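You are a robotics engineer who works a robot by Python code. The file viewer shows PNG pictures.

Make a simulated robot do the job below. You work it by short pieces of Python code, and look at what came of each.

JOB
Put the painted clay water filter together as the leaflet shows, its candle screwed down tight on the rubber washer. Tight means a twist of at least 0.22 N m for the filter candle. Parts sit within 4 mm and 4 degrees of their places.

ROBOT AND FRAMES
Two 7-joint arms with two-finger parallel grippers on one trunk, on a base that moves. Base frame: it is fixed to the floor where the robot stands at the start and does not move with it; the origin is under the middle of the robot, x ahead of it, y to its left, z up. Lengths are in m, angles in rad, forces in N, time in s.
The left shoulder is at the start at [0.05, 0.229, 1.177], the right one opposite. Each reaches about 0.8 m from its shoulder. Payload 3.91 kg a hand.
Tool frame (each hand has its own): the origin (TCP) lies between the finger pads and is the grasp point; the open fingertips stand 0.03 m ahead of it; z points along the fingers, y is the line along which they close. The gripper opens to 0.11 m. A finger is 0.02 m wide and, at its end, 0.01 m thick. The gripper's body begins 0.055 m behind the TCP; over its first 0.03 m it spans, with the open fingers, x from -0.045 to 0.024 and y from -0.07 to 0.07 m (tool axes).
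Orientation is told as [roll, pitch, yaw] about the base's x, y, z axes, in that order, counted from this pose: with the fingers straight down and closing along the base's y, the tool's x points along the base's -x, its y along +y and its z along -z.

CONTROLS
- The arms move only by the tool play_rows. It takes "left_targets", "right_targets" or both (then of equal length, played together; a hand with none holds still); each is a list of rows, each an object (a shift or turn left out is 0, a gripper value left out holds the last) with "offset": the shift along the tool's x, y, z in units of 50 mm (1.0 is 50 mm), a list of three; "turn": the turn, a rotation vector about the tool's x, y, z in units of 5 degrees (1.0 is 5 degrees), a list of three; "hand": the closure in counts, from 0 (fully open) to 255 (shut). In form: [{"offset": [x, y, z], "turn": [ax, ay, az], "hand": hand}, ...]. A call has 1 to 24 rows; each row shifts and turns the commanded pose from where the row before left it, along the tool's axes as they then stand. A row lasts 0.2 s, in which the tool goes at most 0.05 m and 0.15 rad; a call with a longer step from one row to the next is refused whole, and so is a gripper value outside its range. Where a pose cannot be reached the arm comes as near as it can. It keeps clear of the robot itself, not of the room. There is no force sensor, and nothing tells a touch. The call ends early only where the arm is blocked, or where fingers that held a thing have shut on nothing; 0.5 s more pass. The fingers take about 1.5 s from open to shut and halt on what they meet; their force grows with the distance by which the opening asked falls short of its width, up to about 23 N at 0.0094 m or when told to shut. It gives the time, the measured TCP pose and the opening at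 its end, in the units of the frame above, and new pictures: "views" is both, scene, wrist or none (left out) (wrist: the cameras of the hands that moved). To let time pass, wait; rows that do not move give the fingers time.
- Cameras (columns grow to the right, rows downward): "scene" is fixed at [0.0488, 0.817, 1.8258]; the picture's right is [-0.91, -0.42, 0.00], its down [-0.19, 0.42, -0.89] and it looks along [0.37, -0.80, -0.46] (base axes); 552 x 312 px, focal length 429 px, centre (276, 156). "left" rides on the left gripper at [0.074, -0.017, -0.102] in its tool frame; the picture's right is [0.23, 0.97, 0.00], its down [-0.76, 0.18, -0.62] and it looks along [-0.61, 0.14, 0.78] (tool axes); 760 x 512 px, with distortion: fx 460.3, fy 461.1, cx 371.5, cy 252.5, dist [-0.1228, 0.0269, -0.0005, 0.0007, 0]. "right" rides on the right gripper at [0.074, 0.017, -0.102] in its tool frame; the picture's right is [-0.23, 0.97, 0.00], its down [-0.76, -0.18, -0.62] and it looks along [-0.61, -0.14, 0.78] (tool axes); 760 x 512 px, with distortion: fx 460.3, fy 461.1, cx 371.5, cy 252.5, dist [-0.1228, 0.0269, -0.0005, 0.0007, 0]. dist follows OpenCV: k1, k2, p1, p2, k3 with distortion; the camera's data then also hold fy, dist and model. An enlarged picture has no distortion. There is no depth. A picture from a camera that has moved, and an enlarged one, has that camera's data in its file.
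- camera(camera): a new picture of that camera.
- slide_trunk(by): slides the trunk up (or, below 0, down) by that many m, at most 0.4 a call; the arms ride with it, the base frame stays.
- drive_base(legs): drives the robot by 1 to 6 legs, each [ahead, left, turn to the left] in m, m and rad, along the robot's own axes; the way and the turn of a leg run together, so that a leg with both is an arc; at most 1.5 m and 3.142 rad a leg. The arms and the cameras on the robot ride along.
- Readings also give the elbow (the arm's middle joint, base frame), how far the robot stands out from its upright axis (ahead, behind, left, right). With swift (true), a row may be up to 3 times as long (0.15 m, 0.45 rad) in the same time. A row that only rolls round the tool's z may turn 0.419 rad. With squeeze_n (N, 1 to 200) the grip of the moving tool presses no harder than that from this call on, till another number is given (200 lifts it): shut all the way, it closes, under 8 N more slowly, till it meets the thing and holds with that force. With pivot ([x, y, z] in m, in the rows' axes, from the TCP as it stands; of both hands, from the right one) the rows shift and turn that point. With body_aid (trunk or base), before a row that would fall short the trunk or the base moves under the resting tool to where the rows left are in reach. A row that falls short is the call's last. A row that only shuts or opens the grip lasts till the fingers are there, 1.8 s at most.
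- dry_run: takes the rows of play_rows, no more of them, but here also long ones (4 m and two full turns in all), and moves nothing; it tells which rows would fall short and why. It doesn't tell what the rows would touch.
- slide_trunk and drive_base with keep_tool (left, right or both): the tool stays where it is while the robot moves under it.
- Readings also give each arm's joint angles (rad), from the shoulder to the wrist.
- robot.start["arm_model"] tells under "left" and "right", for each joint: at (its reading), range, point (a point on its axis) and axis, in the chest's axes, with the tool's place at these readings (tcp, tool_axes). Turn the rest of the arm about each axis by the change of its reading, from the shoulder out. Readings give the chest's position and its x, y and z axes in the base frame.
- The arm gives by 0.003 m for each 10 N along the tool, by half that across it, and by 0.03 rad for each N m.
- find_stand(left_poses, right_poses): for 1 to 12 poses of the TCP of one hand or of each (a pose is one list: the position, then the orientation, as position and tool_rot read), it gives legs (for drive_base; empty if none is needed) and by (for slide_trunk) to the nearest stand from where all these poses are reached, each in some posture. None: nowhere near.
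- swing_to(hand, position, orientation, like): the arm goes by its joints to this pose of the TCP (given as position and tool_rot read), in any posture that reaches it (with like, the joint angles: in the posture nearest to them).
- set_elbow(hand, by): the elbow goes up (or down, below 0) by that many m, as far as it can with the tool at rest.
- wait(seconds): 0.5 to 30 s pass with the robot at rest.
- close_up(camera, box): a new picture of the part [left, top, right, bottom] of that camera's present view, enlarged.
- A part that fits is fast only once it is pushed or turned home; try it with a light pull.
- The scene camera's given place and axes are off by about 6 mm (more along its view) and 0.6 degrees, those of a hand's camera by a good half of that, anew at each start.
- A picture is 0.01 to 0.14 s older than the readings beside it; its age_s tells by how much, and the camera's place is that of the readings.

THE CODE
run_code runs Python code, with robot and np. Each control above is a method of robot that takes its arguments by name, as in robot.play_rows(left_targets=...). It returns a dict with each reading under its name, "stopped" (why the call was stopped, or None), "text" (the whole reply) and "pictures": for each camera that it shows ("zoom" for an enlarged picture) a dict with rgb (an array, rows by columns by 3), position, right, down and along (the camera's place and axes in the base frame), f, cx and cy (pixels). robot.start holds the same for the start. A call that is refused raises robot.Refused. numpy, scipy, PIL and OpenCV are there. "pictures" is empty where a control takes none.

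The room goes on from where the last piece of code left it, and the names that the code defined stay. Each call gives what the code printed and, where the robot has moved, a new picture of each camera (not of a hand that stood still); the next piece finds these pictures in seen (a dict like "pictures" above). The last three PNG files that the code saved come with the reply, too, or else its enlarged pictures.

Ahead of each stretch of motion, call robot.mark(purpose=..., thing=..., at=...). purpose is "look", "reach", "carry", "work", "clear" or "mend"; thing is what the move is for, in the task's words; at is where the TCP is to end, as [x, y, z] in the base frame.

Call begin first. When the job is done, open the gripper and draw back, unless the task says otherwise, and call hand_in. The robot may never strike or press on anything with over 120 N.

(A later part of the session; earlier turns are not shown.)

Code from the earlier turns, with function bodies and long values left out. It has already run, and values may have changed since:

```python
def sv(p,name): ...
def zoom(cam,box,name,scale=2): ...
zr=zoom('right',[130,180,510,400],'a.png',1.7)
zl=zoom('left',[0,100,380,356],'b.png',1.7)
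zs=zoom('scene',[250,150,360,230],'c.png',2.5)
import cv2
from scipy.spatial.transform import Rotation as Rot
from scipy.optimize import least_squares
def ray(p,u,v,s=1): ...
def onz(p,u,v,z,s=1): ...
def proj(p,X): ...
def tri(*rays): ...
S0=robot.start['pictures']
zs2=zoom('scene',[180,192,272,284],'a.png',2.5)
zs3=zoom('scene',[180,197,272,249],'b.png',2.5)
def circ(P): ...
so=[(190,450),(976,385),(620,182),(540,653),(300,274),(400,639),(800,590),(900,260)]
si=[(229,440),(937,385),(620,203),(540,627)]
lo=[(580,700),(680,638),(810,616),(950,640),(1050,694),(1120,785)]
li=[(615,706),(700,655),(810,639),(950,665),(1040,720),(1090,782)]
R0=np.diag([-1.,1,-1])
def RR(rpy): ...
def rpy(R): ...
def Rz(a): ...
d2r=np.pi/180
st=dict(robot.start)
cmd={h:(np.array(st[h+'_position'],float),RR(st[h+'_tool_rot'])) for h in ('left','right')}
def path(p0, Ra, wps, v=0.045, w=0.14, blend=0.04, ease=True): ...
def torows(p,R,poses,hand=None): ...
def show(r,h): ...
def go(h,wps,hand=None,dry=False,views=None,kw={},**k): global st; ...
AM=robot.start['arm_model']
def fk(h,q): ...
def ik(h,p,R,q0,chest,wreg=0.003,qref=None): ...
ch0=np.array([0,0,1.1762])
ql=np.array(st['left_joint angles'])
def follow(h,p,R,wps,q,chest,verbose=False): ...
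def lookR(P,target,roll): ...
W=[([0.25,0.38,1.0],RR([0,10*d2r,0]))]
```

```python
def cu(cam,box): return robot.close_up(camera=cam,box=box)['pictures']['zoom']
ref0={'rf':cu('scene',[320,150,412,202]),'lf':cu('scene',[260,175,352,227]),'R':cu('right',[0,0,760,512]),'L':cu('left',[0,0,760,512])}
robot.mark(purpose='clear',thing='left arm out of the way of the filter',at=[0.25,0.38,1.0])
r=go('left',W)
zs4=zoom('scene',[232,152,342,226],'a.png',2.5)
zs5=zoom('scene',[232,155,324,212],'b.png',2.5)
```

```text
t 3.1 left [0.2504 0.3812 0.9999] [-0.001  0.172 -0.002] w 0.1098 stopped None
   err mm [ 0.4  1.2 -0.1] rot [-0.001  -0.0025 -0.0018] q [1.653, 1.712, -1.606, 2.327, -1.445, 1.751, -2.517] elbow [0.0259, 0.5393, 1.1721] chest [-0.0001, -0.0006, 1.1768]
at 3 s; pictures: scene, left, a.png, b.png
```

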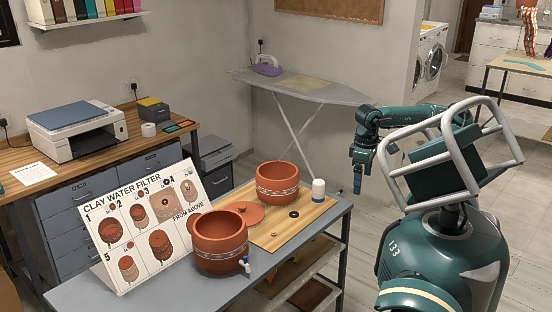

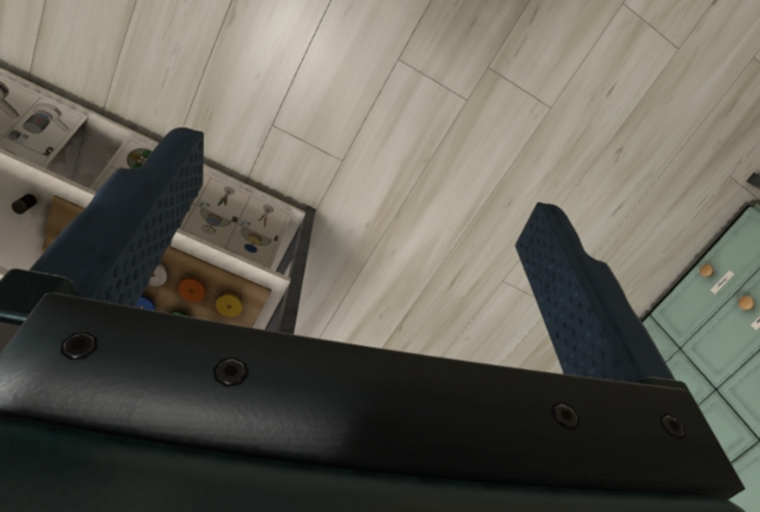

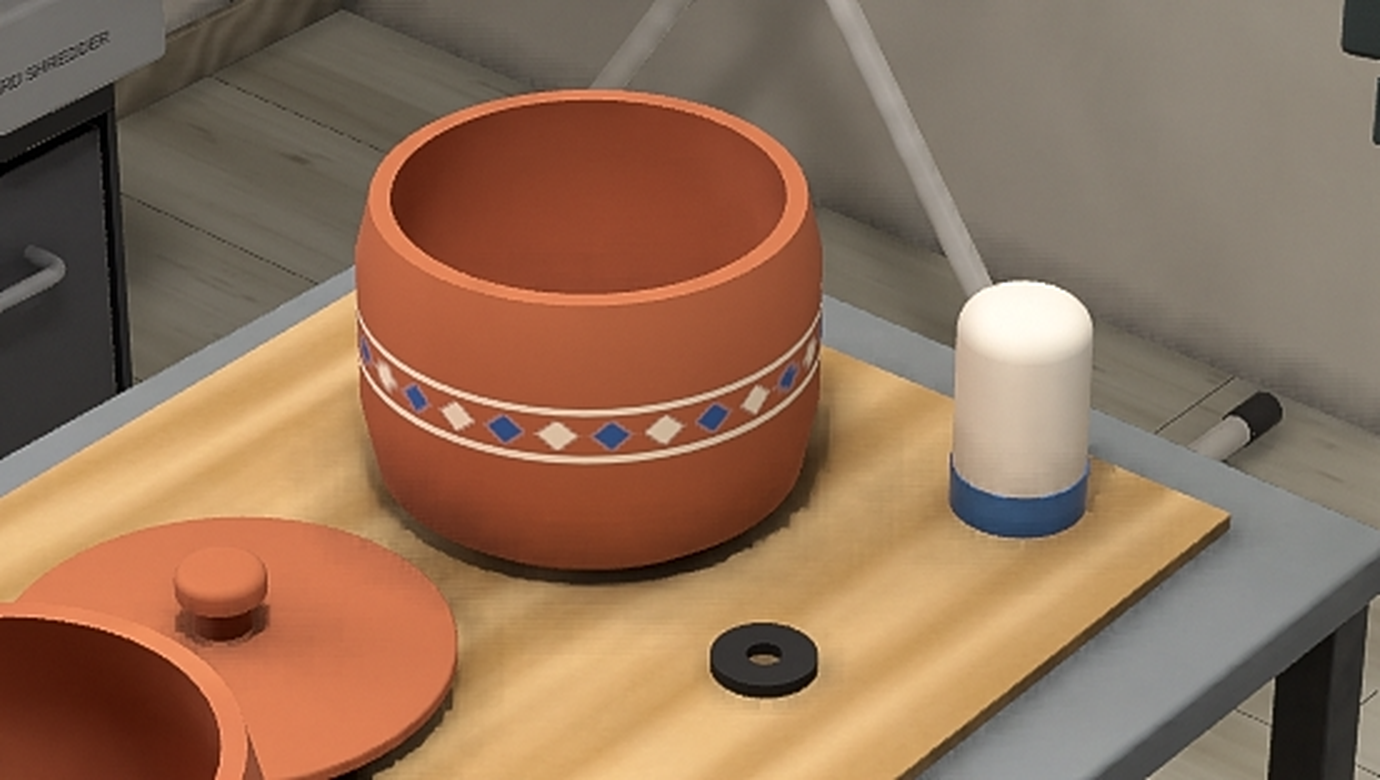

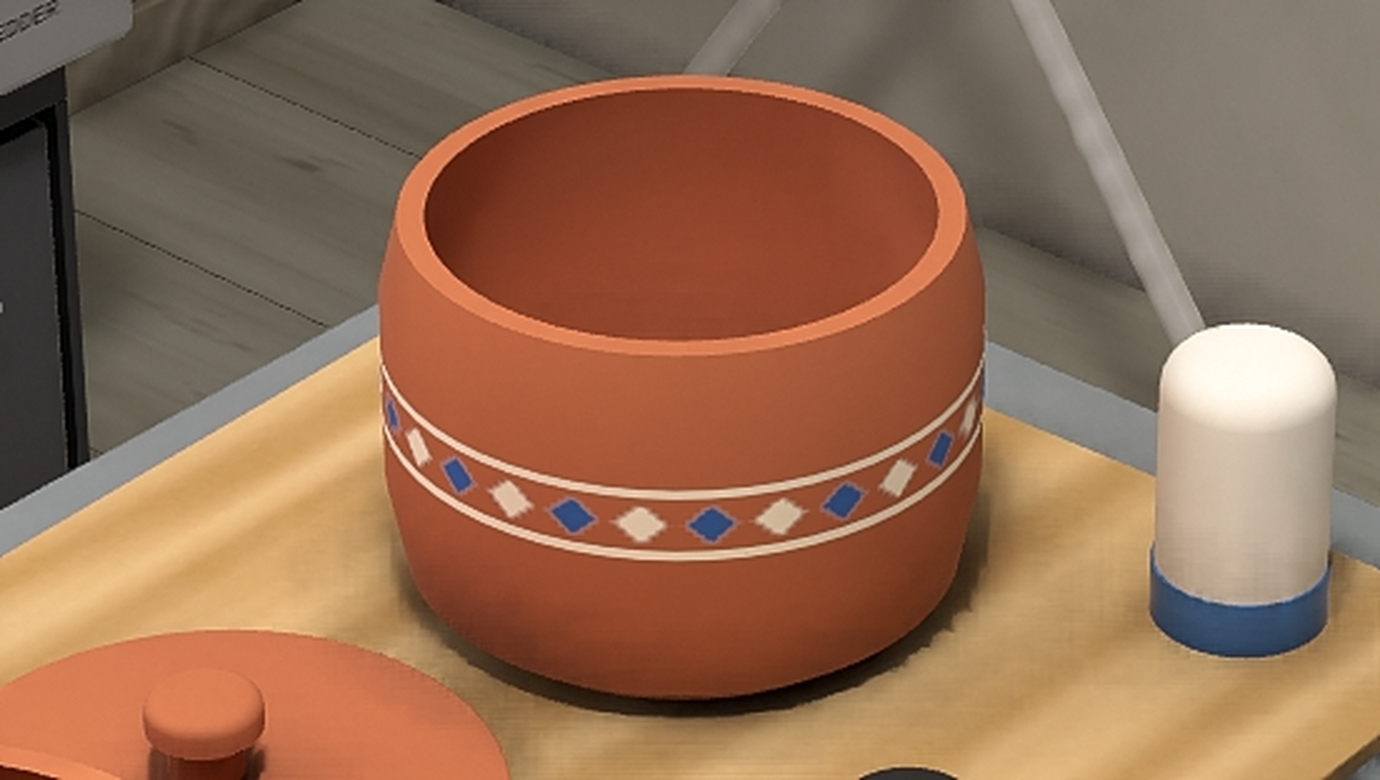

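```python
print(proj(seen['left'],[[0.29,0.29,0.1],[0.29,0.29,0.3],[0.21,0.21,0.1],[0.295,0,0.1],[0.27,0.11,0.1]]))
uo=[(396,215),(969,215),(682,75),(682,355),(500,107),(500,327),(860,105),(860,327)]
ui=[(425,214),(940,214),(682,88),(682,340)]
for z in (0.96,0.97,0.98,0.99): print(z,circ([onz(zs5,*q,z,2.5) for q in uo]),circ([onz(zs5,*q,z,2.5) for q in ui]))
zs6=zoom('scene',[240,205,332,257],'a.png',2.5)
zs7=zoom('scene',[270,172,362,224],'b.png',2.5)
zs8=zoom('scene',[200,180,292,232],'c.png',2.5)
zs9=cu('scene',[175,228,267,280])
```

```text
[[308.0927  46.0903]
 [297.5742  55.9216]
 [275.207   -3.7024]
 [167.1974  20.2766]
 [221.8325  17.6703]]
0.96 [ 0.6874 -0.5749  0.0858  0.0006] [ 0.6874 -0.5753  0.0769  0.0003]
0.97 [ 0.68   -0.5589  0.0848  0.0006] [ 0.68   -0.5593  0.076   0.0003]
0.98 [ 0.6726 -0.5428  0.0838  0.0006] [ 0.6726 -0.5432  0.0751  0.0003]
0.99 [ 0.6652 -0.5267  0.0828  0.0006] [ 0.6652 -0.5271  0.0742  0.0003]
at 3 s; pictures: a.png, b.png, c.png
```

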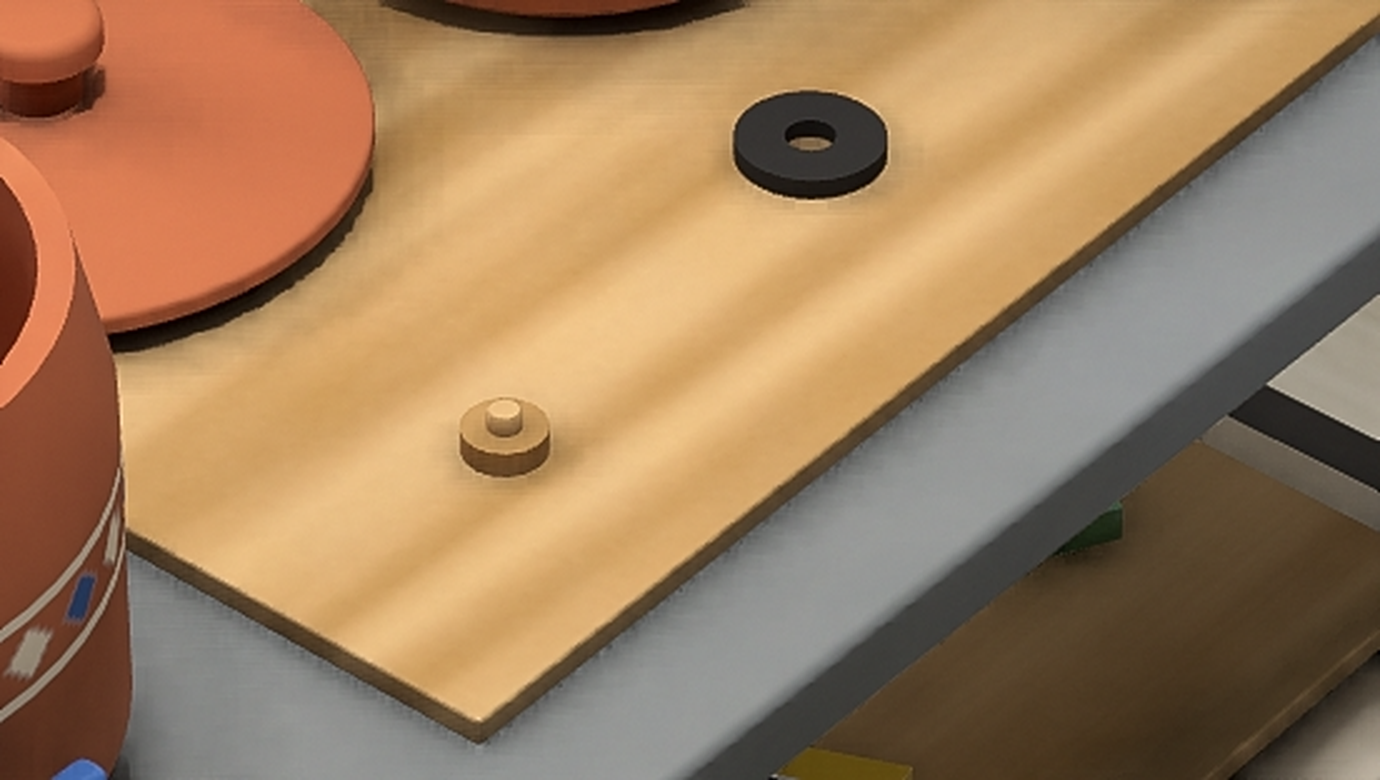

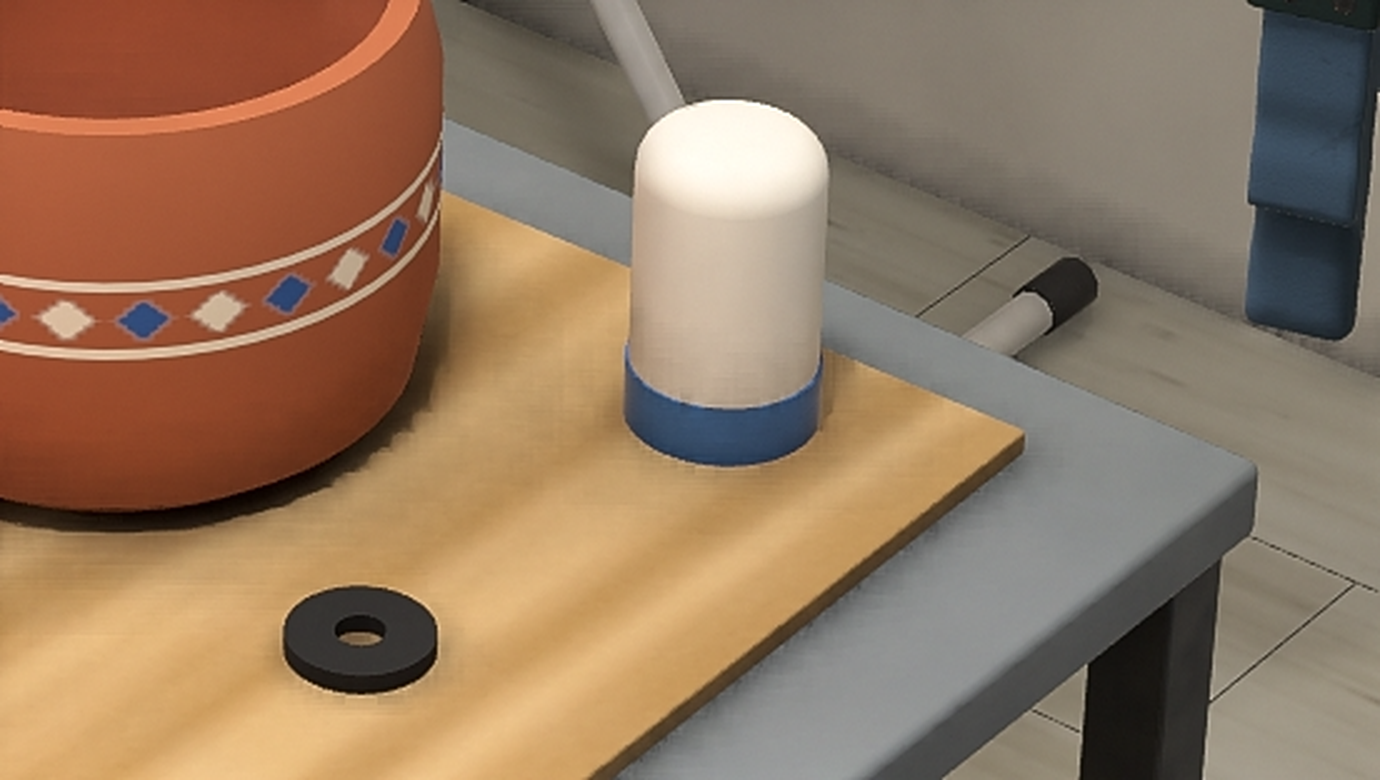

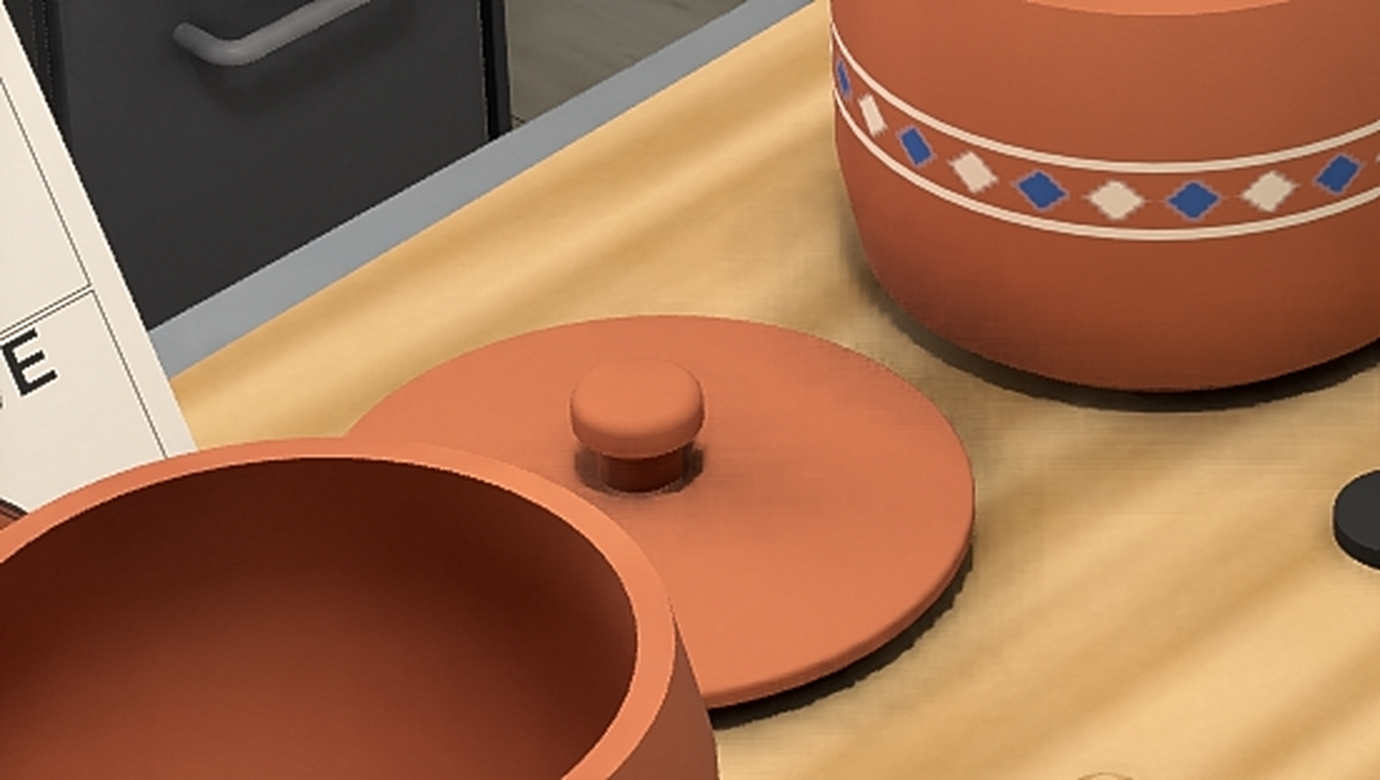

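```python
robot.mark(purpose='reach',thing='upper clay pot',at=[0.475,-0.304,1.171])
r=robot.drive_base(legs=[[0.19,0,0]]);print(r['text']);st=r
for h in ('left','right'): cmd[h]=(np.array(r[h+'_position'],float),RR(r[h+'_tool_rot']))
st1=r
h1=zoom('right',[0,0,760,512],'a.png',1.7)
```

```text
time: 5.0
left_position: [0.4357, 0.382, 0.9988]
left_tool_rot: [-0.001, 0.172, 0.0]
left_grip_width: 0.1098
left_joint angles: [1.655, 1.712, -1.606, 2.328, -1.445, 1.751, -2.515]
left_elbow: [0.2122, 0.5379, 1.173]
right_position: [0.4702, -0.3048, 1.1727]
right_tool_rot: [0.0, 0.001, 0.0]
right_grip_width: 0.1101
right_joint angles: [-0.01, 1.99, 0.546, 2.217, -0.915, 1.698, -2.33]
right_elbow: [0.2559, -0.5067, 1.3118]
trunk travel left (down, up): [-0.396, 0.107]
robot x, y, heading: [0.1819, 0.0001, 0.004]
stands out: [0.335, 0.295, 0.6, 0.581]
chest position: [0.1852, -0.0007, 1.1764]
chest axes: [[1.0, 0.0017, -0.0003], [-0.0017, 1.0, 0.0], [0.0003, 0.0, 1.0]]
at 5 s; pictures: scene, right, left, a.png
```

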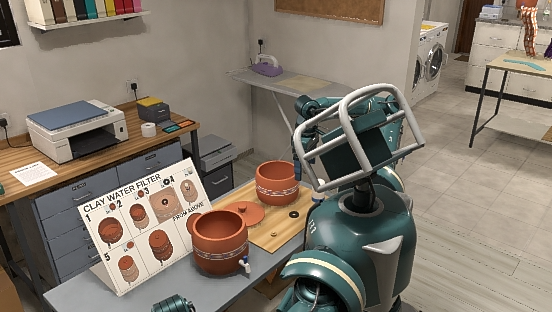

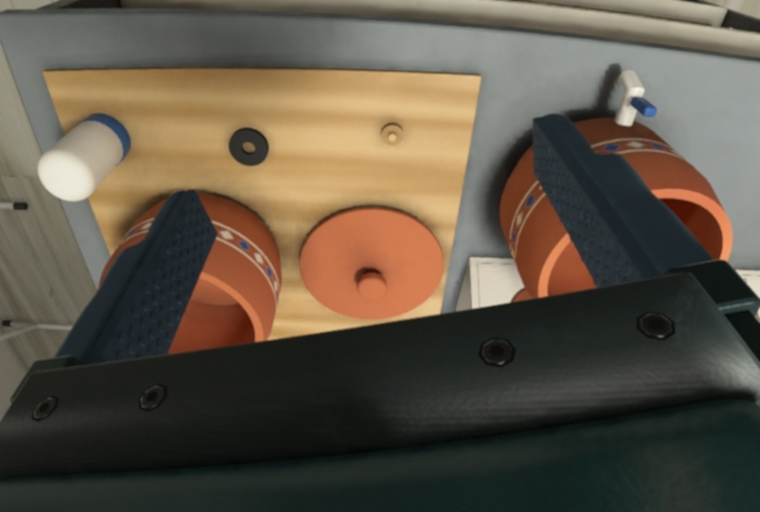

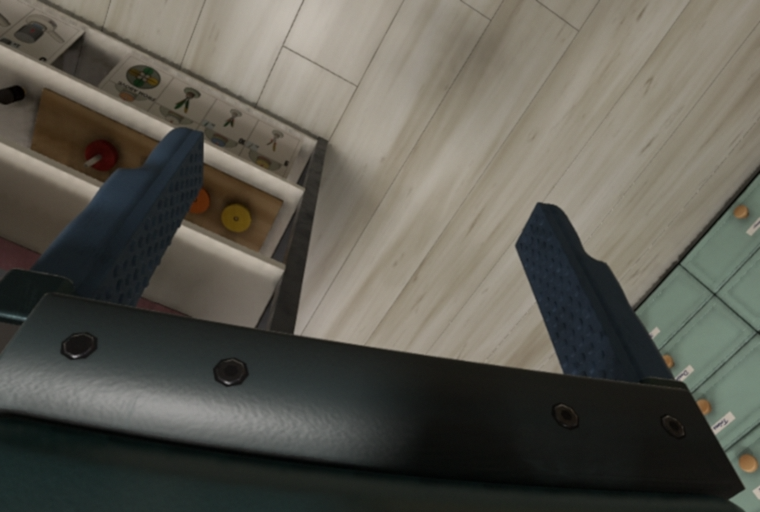

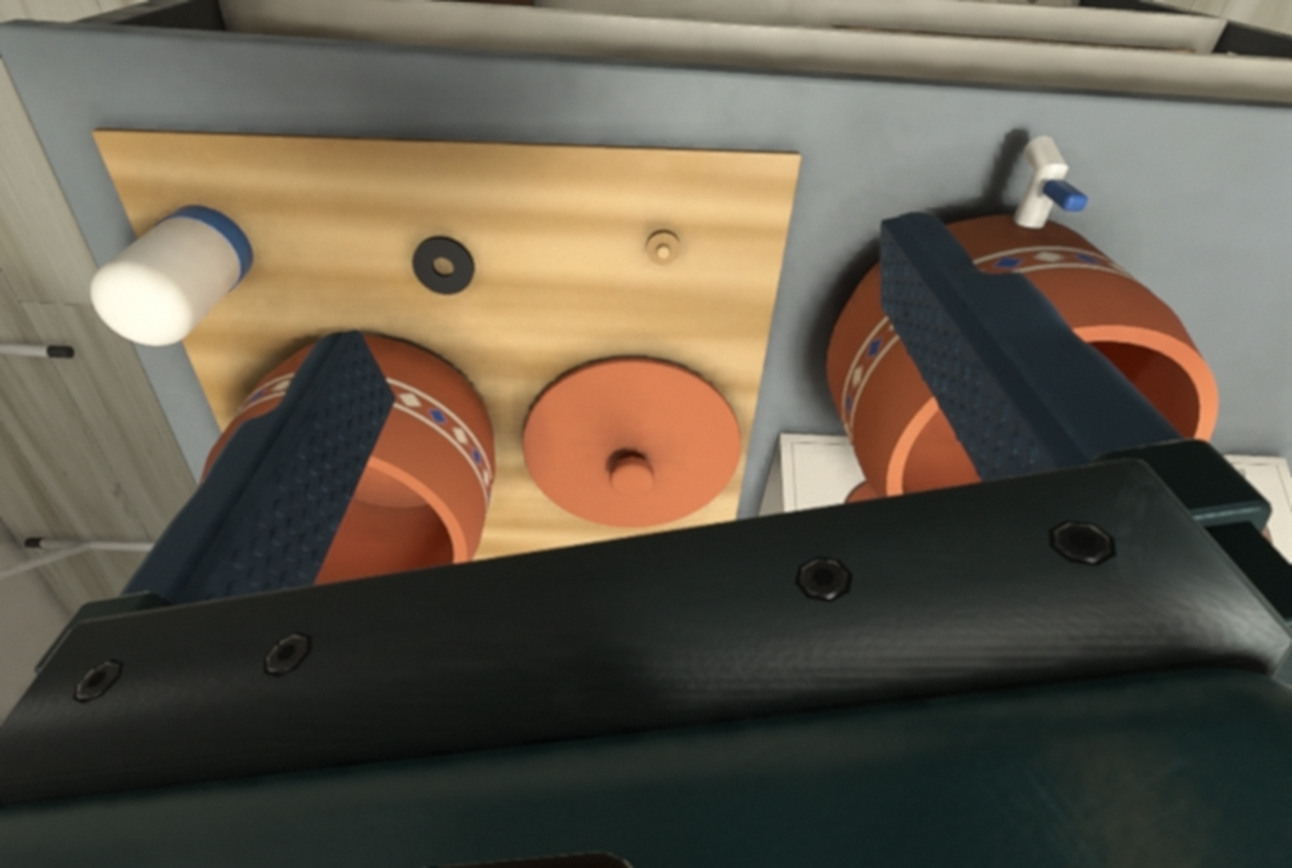

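```python
h1a=zoom('right',[20,40,290,222],'a.png',1.7)
h1b=zoom('right',[200,60,600,330],'b.png',1.7)
h1c=zoom('right',[410,64,760,300],'c.png',1.7)
h1d=cu('right',[100,170,370,352])
```

```text
at 5 s; pictures: a.png, b.png, c.png
```

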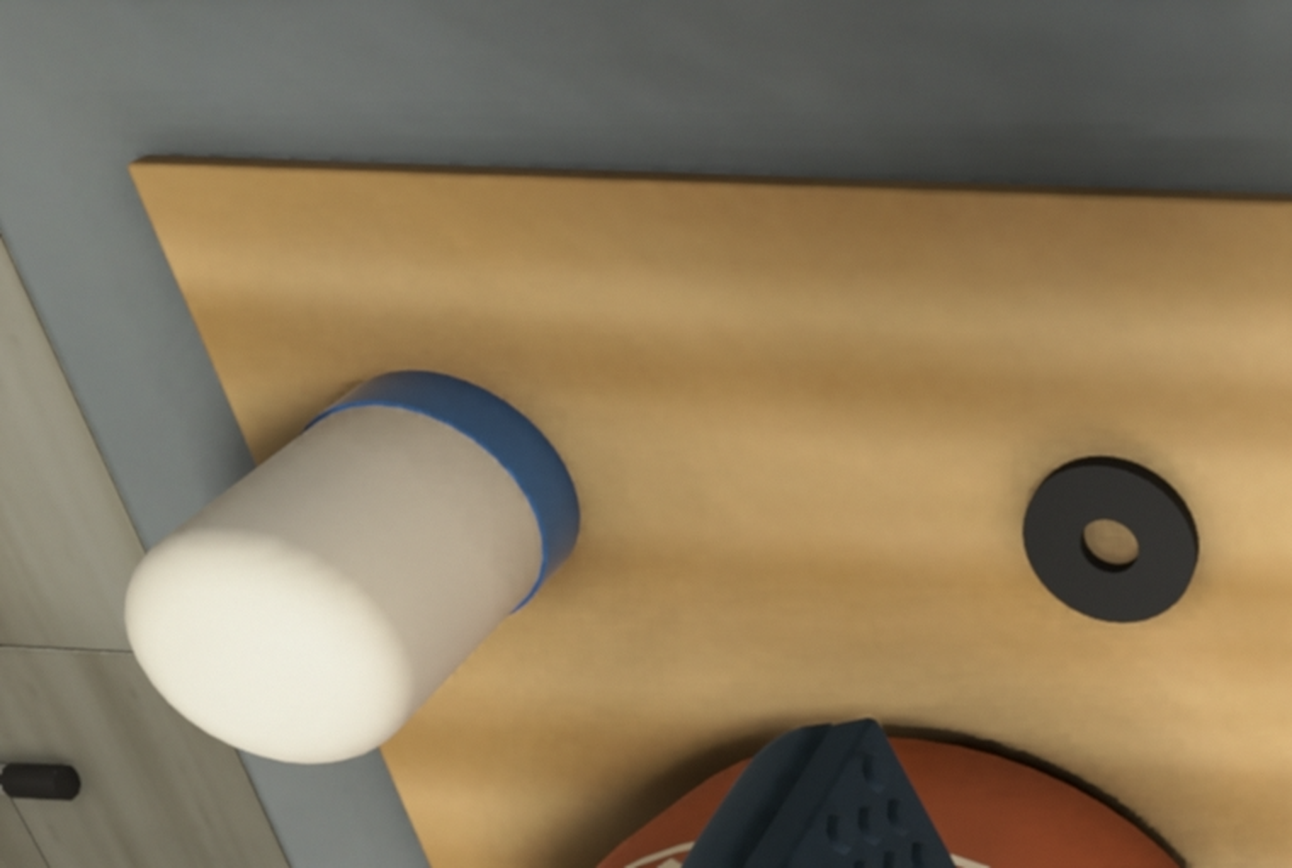

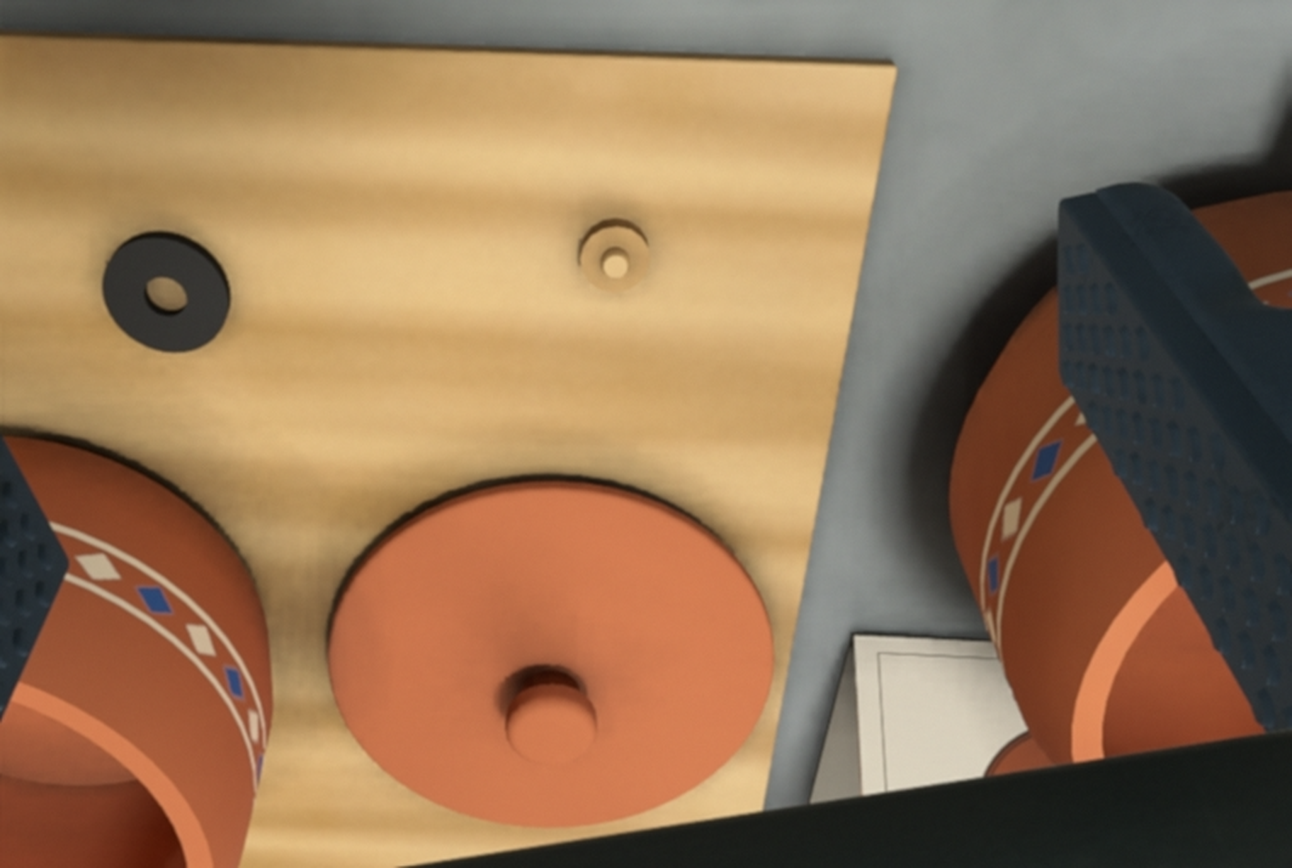

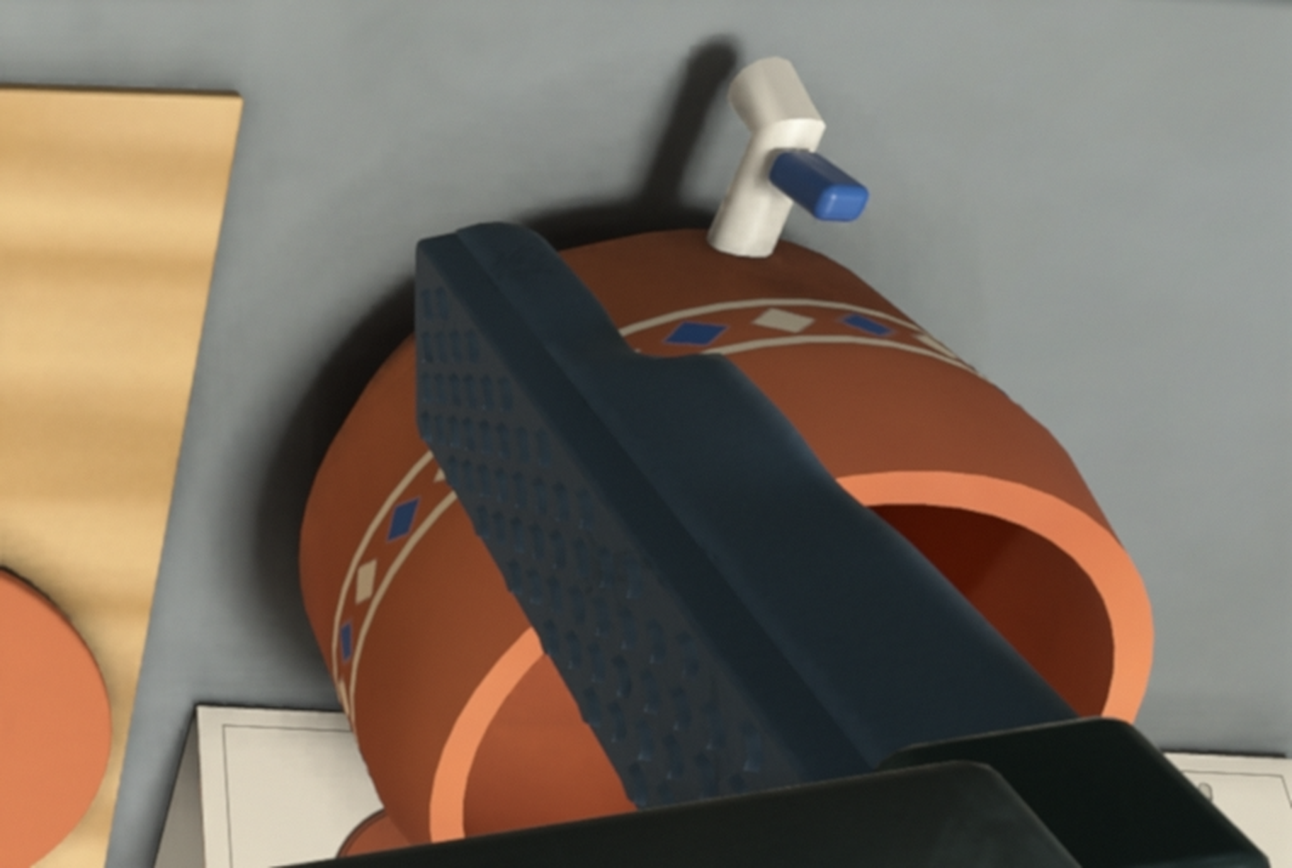

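```python
from scipy.ndimage import map_coordinates, gaussian_filter
def camR(p):
    M=np.array([p['right'],p['down'],p['along']],float).T;U,_,Vt=np.linalg.svd(M);return U@Vt
def tag(p,cam,view): p['cam']=cam;p['view']=view;return p
for p in (zs,zs2,zs3,zs4,zs5,zs6,zs7,zs8,zs9,ref0['rf'],ref0['lf']): tag(p,'scene',None)
tag(zr,'right','r0');tag(zl,'left','l0');tag(ref0['L'],'left','l0');tag(S0['left'],'left','l0')
for p in (h1,h1a,h1b,h1c,h1d): tag(p,'right','r1')
toolat={'r0':(np.array(robot.start['right_position']),RR(robot.start['right_tool_rot'])),'l0':(np.array(robot.start['left_position']),RR(robot.start['left_tool_rot'])),'r1':cmd['right']}
PAR={'scene':np.zeros(6),'right':np.zeros(6),'left':np.zeros(6)}
SIG={'scene':np.r_[0.004,0.004,0.008,[0.007]*3],'right':np.r_[0.002,0.002,0.004,[0.004]*3],'left':np.r_[0.002,0.002,0.004,[0.004]*3]}
def addview(v): PAR[v]=np.zeros(6);SIG[v]=np.r_[[0.0006]*3,[0.001]*3]
for v in ('r0','l0','r1'):addview(v)
def cor(p,P=None,noview=False):
    P=P or PAR;C=camR(p);e=P[p['cam']].copy()
    if p['view'] in P and not noview:e=e+P[p['view']]
    C2=C@Rot.from_rotvec(e[3:]).as_matrix();q=dict(p)
    q['position']=np.array(p['position'])+C@e[:3];q['right'],q['down'],q['along']=C2.T;return q
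def px(uv,s): return (np.array(uv,float)+0.5)/s-0.5
def rays(p,uv):
    uv=np.atleast_2d(uv);x=(uv[:,0]-p['cx'])/p['f'];y=(uv[:,1]-p['cy'])/p['f']
    return np.array(p['along'])+np.outer(x,p['right'])+np.outer(y,p['down'])
def cres(p,uv,c,n=np.array([0,0,1.])):
    d=rays(p,uv);o=p['position'];X=o+d*(((c[:3]-o)@n)/(d@n))[:,None]
    e=X-c[:3];e/=np.linalg.norm(e,axis=1)[:,None];Y=c[:3]+c[3]*e
    a=proj(p,Y);t=proj(p,Y+1e-4*np.cross(n,e))-a;t/=np.linalg.norm(t,axis=1)[:,None]
    return (uv-a)[:,0]*t[:,1]-(uv-a)[:,1]*t[:,0]
OP=[('c1',zr,px((38,211),1.7)),('c1',h1a,px((130,165),1.7)),('c1',zs7,px((1025,433),2.5)),
    ('c2',zr,px((1235,239),1.7)),('c2',h1c,px((242,98),1.7)),('c2',zs6,px((481,724),2.5)),
    ('peg',zr,px((996,383),1.7)),('peg',zl,px((353,184),1.7)),('peg',h1b,px((615.5,265.5),1.7)),('peg',zs6,px((504,410),2.5)),
    ('tap',zs2,px((853,547),2.5)),('tap',zl,px((1037,410),1.7)),('tap',h1c,px((845,203),1.7))]
OC=[('Lo',zs3,px(so,2.5)),('Li',zs3,px(si,2.5)),('Lo',zl,px(lo,1.7)),('Li',zl,px(li,1.7)),
    ('Lo',h1c,px([(920,471),(1153,640),(430,820),(480,680)],1.7)),('Li',h1c,px([(920,504),(1114,650),(463,810)],1.7)),
    ('Uo',zs5,px(uo,2.5)),('Ui',zs5,px(ui,2.5)),('Uo',h1b,px([(22,684),(130,743),(212,860)],1.7)),('Ui',h1b,px([(12,703),(120,762),(188,860)],1.7)),
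    ('W',zs6,px([(734,136),(888,135),(810,90),(810,181)],2.5)),('W',h1a,px([(1023,535),(1120,622),(1198,550),(1103,468)],1.7)),('W',zr,px([(560,397),(666,402),(615,439)],1.7)),
    ('Lid',zs8,px([(665,316),(974,495),(720,697),(400,390)],2.5)),('Lid',h1b,px([(332,660),(773,650),(550,827),(550,486)],1.7)),
    ('C',zs7,px([(624,408),(725,466),(821,407),(670,456),(780,453)],2.5)),('C',h1a,px([(415,371),(579,520),(520,415)],1.7))]
OF=[(zr,px((238,94),1.7),(1,-1)),(zr,px((317,243),1.7),(-1,-1)),(h1c,px((417,241),1.7),(1,1)),(h1c,px((418,435),1.7),(-1,1)),
    (zl,px((733,137),1.7),(1,-1)),(zl,px((733,303),1.7),(-1,-1)),(S0['left'],np.array([537,203.]),(1,1)),(S0['left'],np.array([515.5,245.]),(-1,1))]
PAR.update(c1=np.array([0.43,-0.61,0.855]),c2=np.array([0.55,-0.22,0.855]),peg=np.array([0.58,-0.31,0.868]),tap=np.array([0.574,-0.085,0.93]),
  L=np.array([0.682,-0.116,1.0,0.0825,0.0745]),U=np.array([0.672,-0.54,0.98,0.083,0.075]),W=np.array([0.56,-0.453,0.858,0.02]),Lid=np.array([0.74,-0.37,0.87,0.083]),C=np.array([0.51,-0.59,0.855,0.027]),fin=np.zeros(3))
SIG['fin']=np.array([0.001,0.0005,0.001])
def getc(P,n):
    if n in('Lo','Uo'):return P[n[0]][:4]
    if n in('Li','Ui'):return P[n[0]][[0,1,2,4]]
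    return P[n]
EXTRA=[lambda P:np.array([P['c1'][2]-P['c2'][2],P['C'][2]-P['c2'][2]])/0.0003]
def BA(verbose=True):
    ks=list(PAR);ix=np.cumsum([0]+[len(PAR[k]) for k in ks])
    un=lambda x:{k:x[ix[i]:ix[i+1]] for i,k in enumerate(ks)}
    def parts(P):
        cc={}
        def C(p):
            if id(p) not in cc:cc[id(p)]=cor(p,P)
            return cc[id(p)]
        out=[(k,P[k]/SIG[k]) for k in SIG]
        out+=[(n,(proj(C(p),P[n])[0]-uv)/0.8) for n,p,uv in OP]
        out+=[(n+':'+str(p['view']),cres(C(p),uv,getc(P,n))/0.6/np.sqrt(max(1,len(uv)/16))) for n,p,uv in OC]
        for p,uv,sg in OF:
            t,R=toolat[p['view']];X=t+R@((np.array([0.01,0.055,0.03])+P['fin'])*[sg[0],sg[1],1])
            out.append(('fin',(proj(cor(p,P,True),X)[0]-uv)/p['f']*0.16/0.0004))
        out+=[('x',f(P)) for f in EXTRA]
        return out
    s=least_squares(lambda x:np.concatenate([a for _,a in parts(un(x))]),np.concatenate([PAR[k] for k in ks]),x_scale=0.001)
    PAR.update(un(s.x));sd=un(np.sqrt(np.diag(np.linalg.pinv(s.jac.T@s.jac))))
    if verbose:
        for k in ks:print(k,PAR[k],'sd mm',np.round(sd[k]*1000,1))
        print([(n,round(float(np.sqrt(np.mean(a**2))),1)) for n,a in parts(PAR)])
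BA()
```

```text
scene [ 0.0075  0.0042 -0.01   -0.0006 -0.0111  0.0012] sd mm [2.6 2.2 4.6 1.3 1.8 1.8]
right [ 0.0031  0.0014  0.0038 -0.0031  0.0036 -0.0036] sd mm [0.3 0.6 1.3 1.9 1.7 1.6]
left [-0.0012 -0.0019 -0.0008  0.0034  0.0033  0.0001] sd mm [0.5 0.7 1.4 2.7 2.5 1.8]
r0 [ 0.0001  0.0005 -0.0005 -0.0008 -0.      0.    ] sd mm [0.5 0.5 0.5 0.9 0.9 0.9]
l0 [-0.0002 -0.0002 -0.      0.0002  0.0002  0.0001] sd mm [0.6 0.5 0.6 1.  1.  1. ]
r1 [ 0.0001 -0.0002  0.0006  0.0007  0.      0.0011] sd mm [0.5 0.5 0.5 0.9 0.9 0.9]
c1 [ 0.4457 -0.6216  0.8422] sd mm [1.3 1.8 2.3]
c2 [ 0.5523 -0.2145  0.8421] sd mm [1.4 0.7 2.3]
peg [ 0.5904 -0.3071  0.8536] sd mm [1.5 0.8 2.3]
tap [ 0.5838 -0.0868  0.9143] sd mm [1.4 0.8 2.1]
L [ 0.6964 -0.1192  0.9851  0.0845  0.0762] sd mm [1.7 0.8 1.9 0.3 0.3]
U [ 0.688  -0.5475  0.9677  0.0848  0.0765] sd mm [1.8 1.5 2.  0.4 0.4]
W [ 0.5711 -0.4509  0.8487  0.0201] sd mm [1.4 1.1 2.3 0.1]
Lid [ 0.7513 -0.3639  0.8532  0.0863] sd mm [2.  1.1 2.3 0.4]
C [ 0.525  -0.5973  0.8423  0.0274] sd mm [1.4 1.7 2.3 0.3]
fin [-0.0005  0.0002 -0.0004] sd mm [0.2 0.4 0.9]
[('scene', 1.2), ('right', 1.0), ('left', 0.7), ('r0', 0.6), ('l0', 0.2), ('r1', 0.7), ('fin', 0.5), ('c1', 0.8), ('c1', 0.5), ('c1', 0.1), ('c2', 0.4), ('c2', 0.6), ('c2', 1.1), ('peg', 0.3), ('peg', 0.4), ('peg', 0.2), ('peg', 0.5), ('tap', 0.8), ('tap', 0.7), ('tap', 0.2), ('Lo:None', 1.4), ('Li:None', 0.4), ('Lo:l0', 2.4), ('Li:l0', 1.1), ('Lo:r1', 1.0), ('Li:r1', 0.5), ('Uo:None', 0.8), ('Ui:None', 0.6), ('Uo:r1', 0.6), ('Ui:r1', 1.2), ('W:None', 0.3), ('W:r1', 1.4), ('W:r0', 0.3), ('Lid:None', 0.9), ('Lid:r1', 1.5), ('C:None', 1.4), ('C:r1', 0.5), ('fin', 1.6), ('fin', 1.7), ('fin', 0.9), ('fin', 2.2), ('fin', 0.1), ('fin', 0.3), ('fin', 0.6), ('fin', 0.5), ('x', 0.4)]
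at 5 s; pictures: none, as the robot has not moved
```

```python
def outline(p,seed):
    a=gaussian_filter(p['rgb'].astype(float),(0.6,0.6,0));m=((a[...,1]/(a[...,0]+1)<0.62)&(a[...,0]>35)).astype(np.uint8)
    m=cv2.morphologyEx(m,cv2.MORPH_CLOSE,np.ones((9,1),np.uint8))
    n,lab=cv2.connectedComponents(m);mm=(lab==lab[seed[1],seed[0]]).astype(np.uint8)
    hull=cv2.convexHull(max(cv2.findContours(mm,0,1)[0],key=len));m2=np.zeros_like(mm);cv2.fillConvexPoly(m2,hull,1)
    return max(cv2.findContours(m2,0,1)[0],key=len)[:,0,:].astype(float)
o=outline(zs5,(270,170));c=cor(zs5);d=rays(c,o);U=PAR['U']
for dz in np.arange(0,0.13,0.005):
    z=U[2]-dz;X=c['position']+d*((z-c['position'][2])/d[:,2])[:,None]
    rr=np.linalg.norm(X[:,:2]-U[:2],axis=1);l=o[:,0]<272
    print(round(dz,3),round(rr[l].min(),4),round(rr[~l].min(),4))
zoom('scene',[140,222,180,266],'a.png',2.5);zoom('scene',[122,196,156,232],'b.png',2.5);zoom('scene',[132,176,200,216],'c.png',2.5)
```

```text
0.0 0.0818 0.0816
0.005 0.085 0.0847
0.01 0.0863 0.0859
0.015 0.0874 0.0871
0.02 0.0886 0.0882
0.025 0.0896 0.0892
0.03 0.0902 0.0893
0.035 0.0904 0.0894
0.04 0.0902 0.0895
0.045 0.0899 0.0896
0.05 0.0901 0.0897
0.055 0.0902 0.0898
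0.06 0.0903 0.0899
0.065 0.0905 0.09
0.07 0.0903 0.0901
0.075 0.09 0.0902
0.08 0.0901 0.0902
0.085 0.0903 0.09
0.09 0.0895 0.0894
0.095 0.0886 0.0886
0.1 0.0875 0.0879
0.105 0.0866 0.087
0.11 0.0855 0.0862
0.115 0.0847 0.0855
0.12 0.0809 0.0796
0.125 0.0753 0.073
at 5 s; pictures: a.png, b.png, c.png
```

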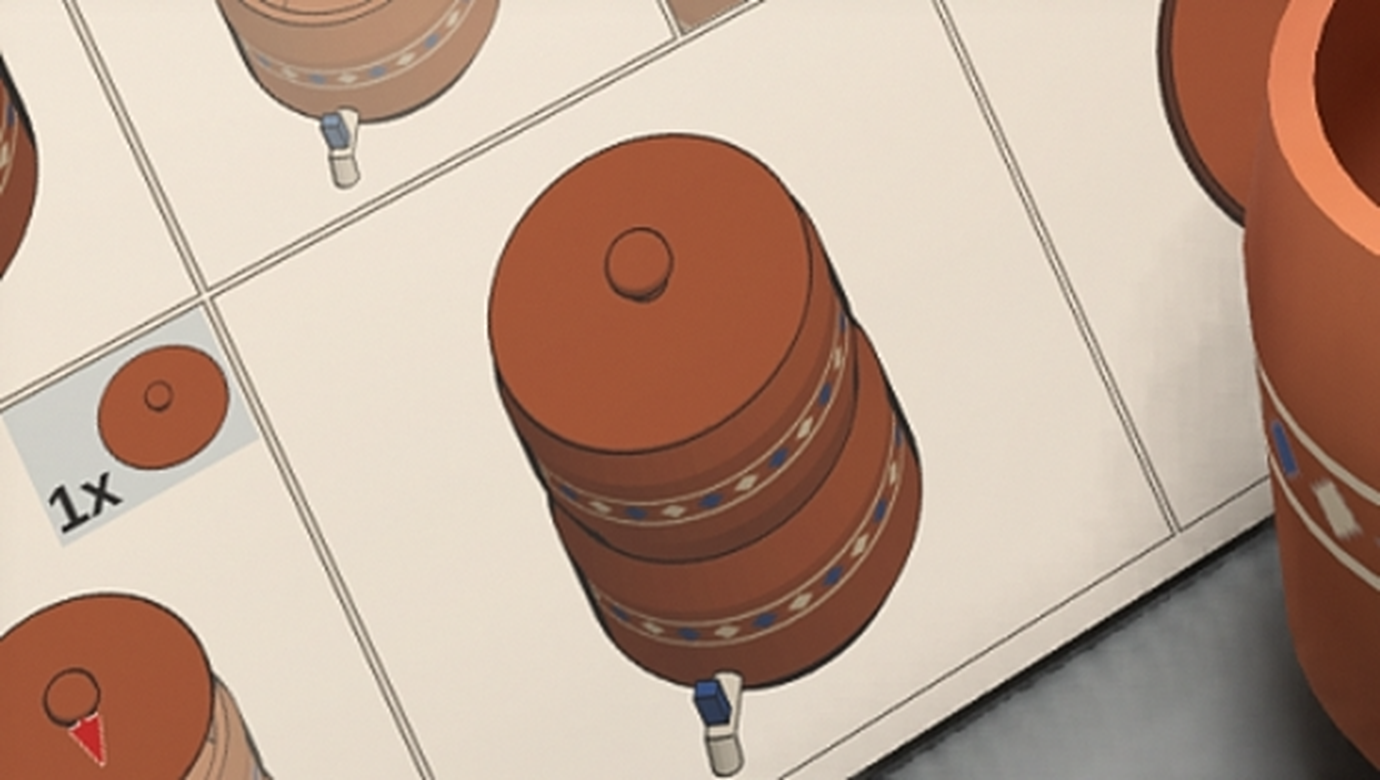

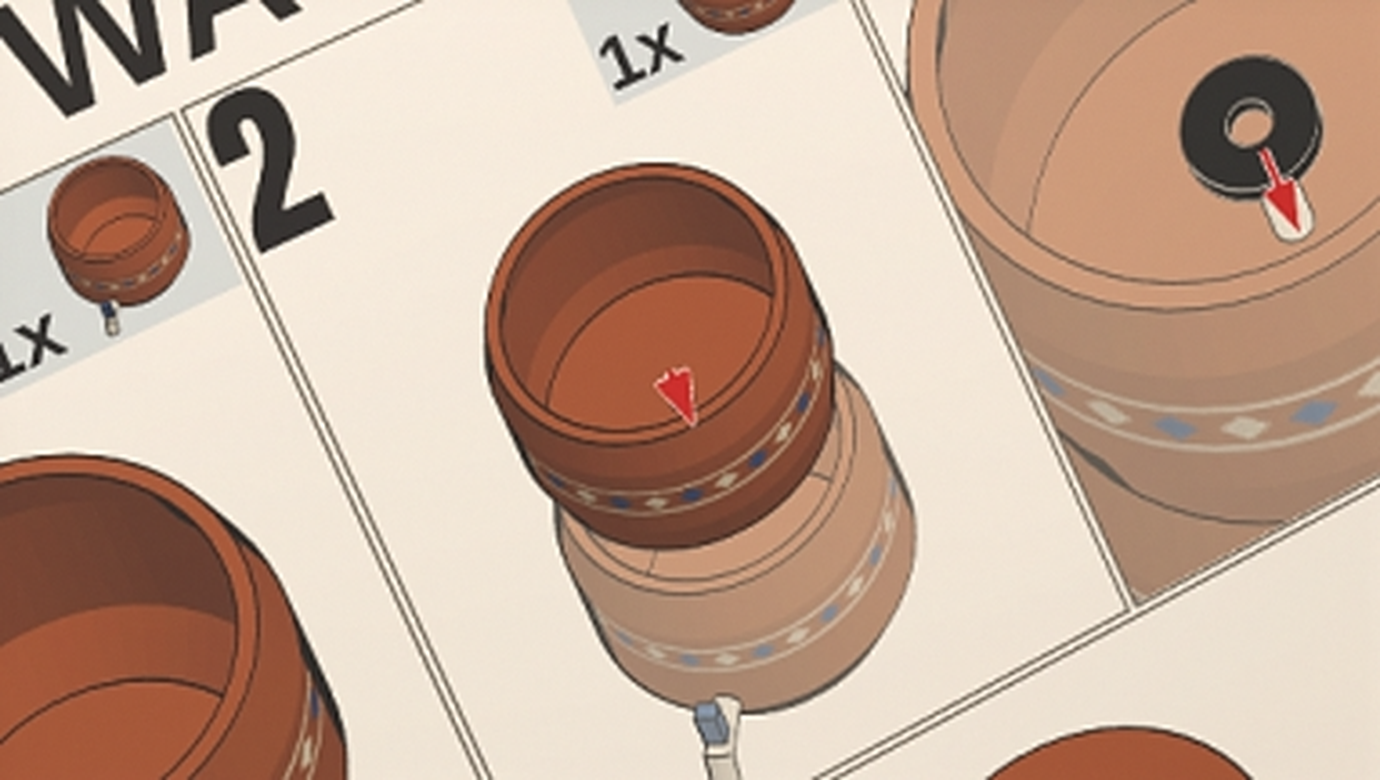

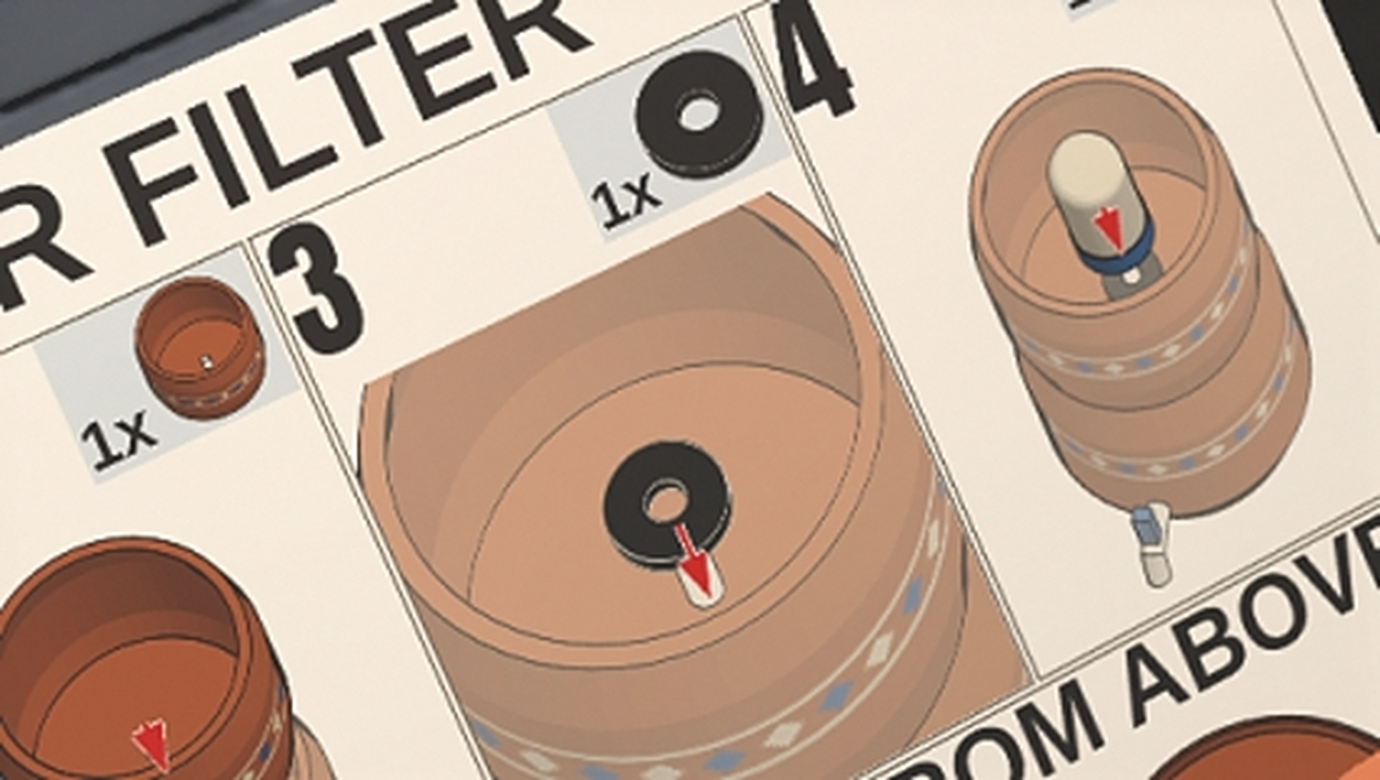

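```python
U=PAR['U'].copy();yawU=-56*d2r;RU=RR([-4*d2r,0,yawU]);ey=np.array([np.cos(34*d2r),np.sin(34*d2r),0])
G=U[:3]-0.0845*ey+[0,0,-0.033];pre=G+[0,0,0.10]
Hv=lambda w:255*(1-w/0.11)
print(G)
robot.mark(purpose='reach',thing='upper clay pot',at=G.tolist())
r=go('right',[(pre,RU)],hand=Hv(0.05))
def view(name,r): addview(name);toolat[name]=(np.array(r['right_position']),RR(r['right_tool_rot']))
view('r2',r);h2=tag(zoom('right',[0,0,760,512],'a.png',1.7),'right','r2')
```

```text
[ 0.618  -0.5948  0.9347]
t 8.1 right [ 0.6176 -0.5946  1.0345] [-0.068 -0.002 -0.976] w 0.0504 stopped None
   err mm [-0.3549  0.1543 -0.1949] rot [-0.0006 -0.0026  0.0014] q [-0.702, 2.035, 0.353, 1.152, -1.129, 1.415, -2.382] elbow [0.3452, -0.5047, 1.2746] chest [0.1854, -0.0007, 1.1764]
at 8 s; pictures: scene, right, a.png
```

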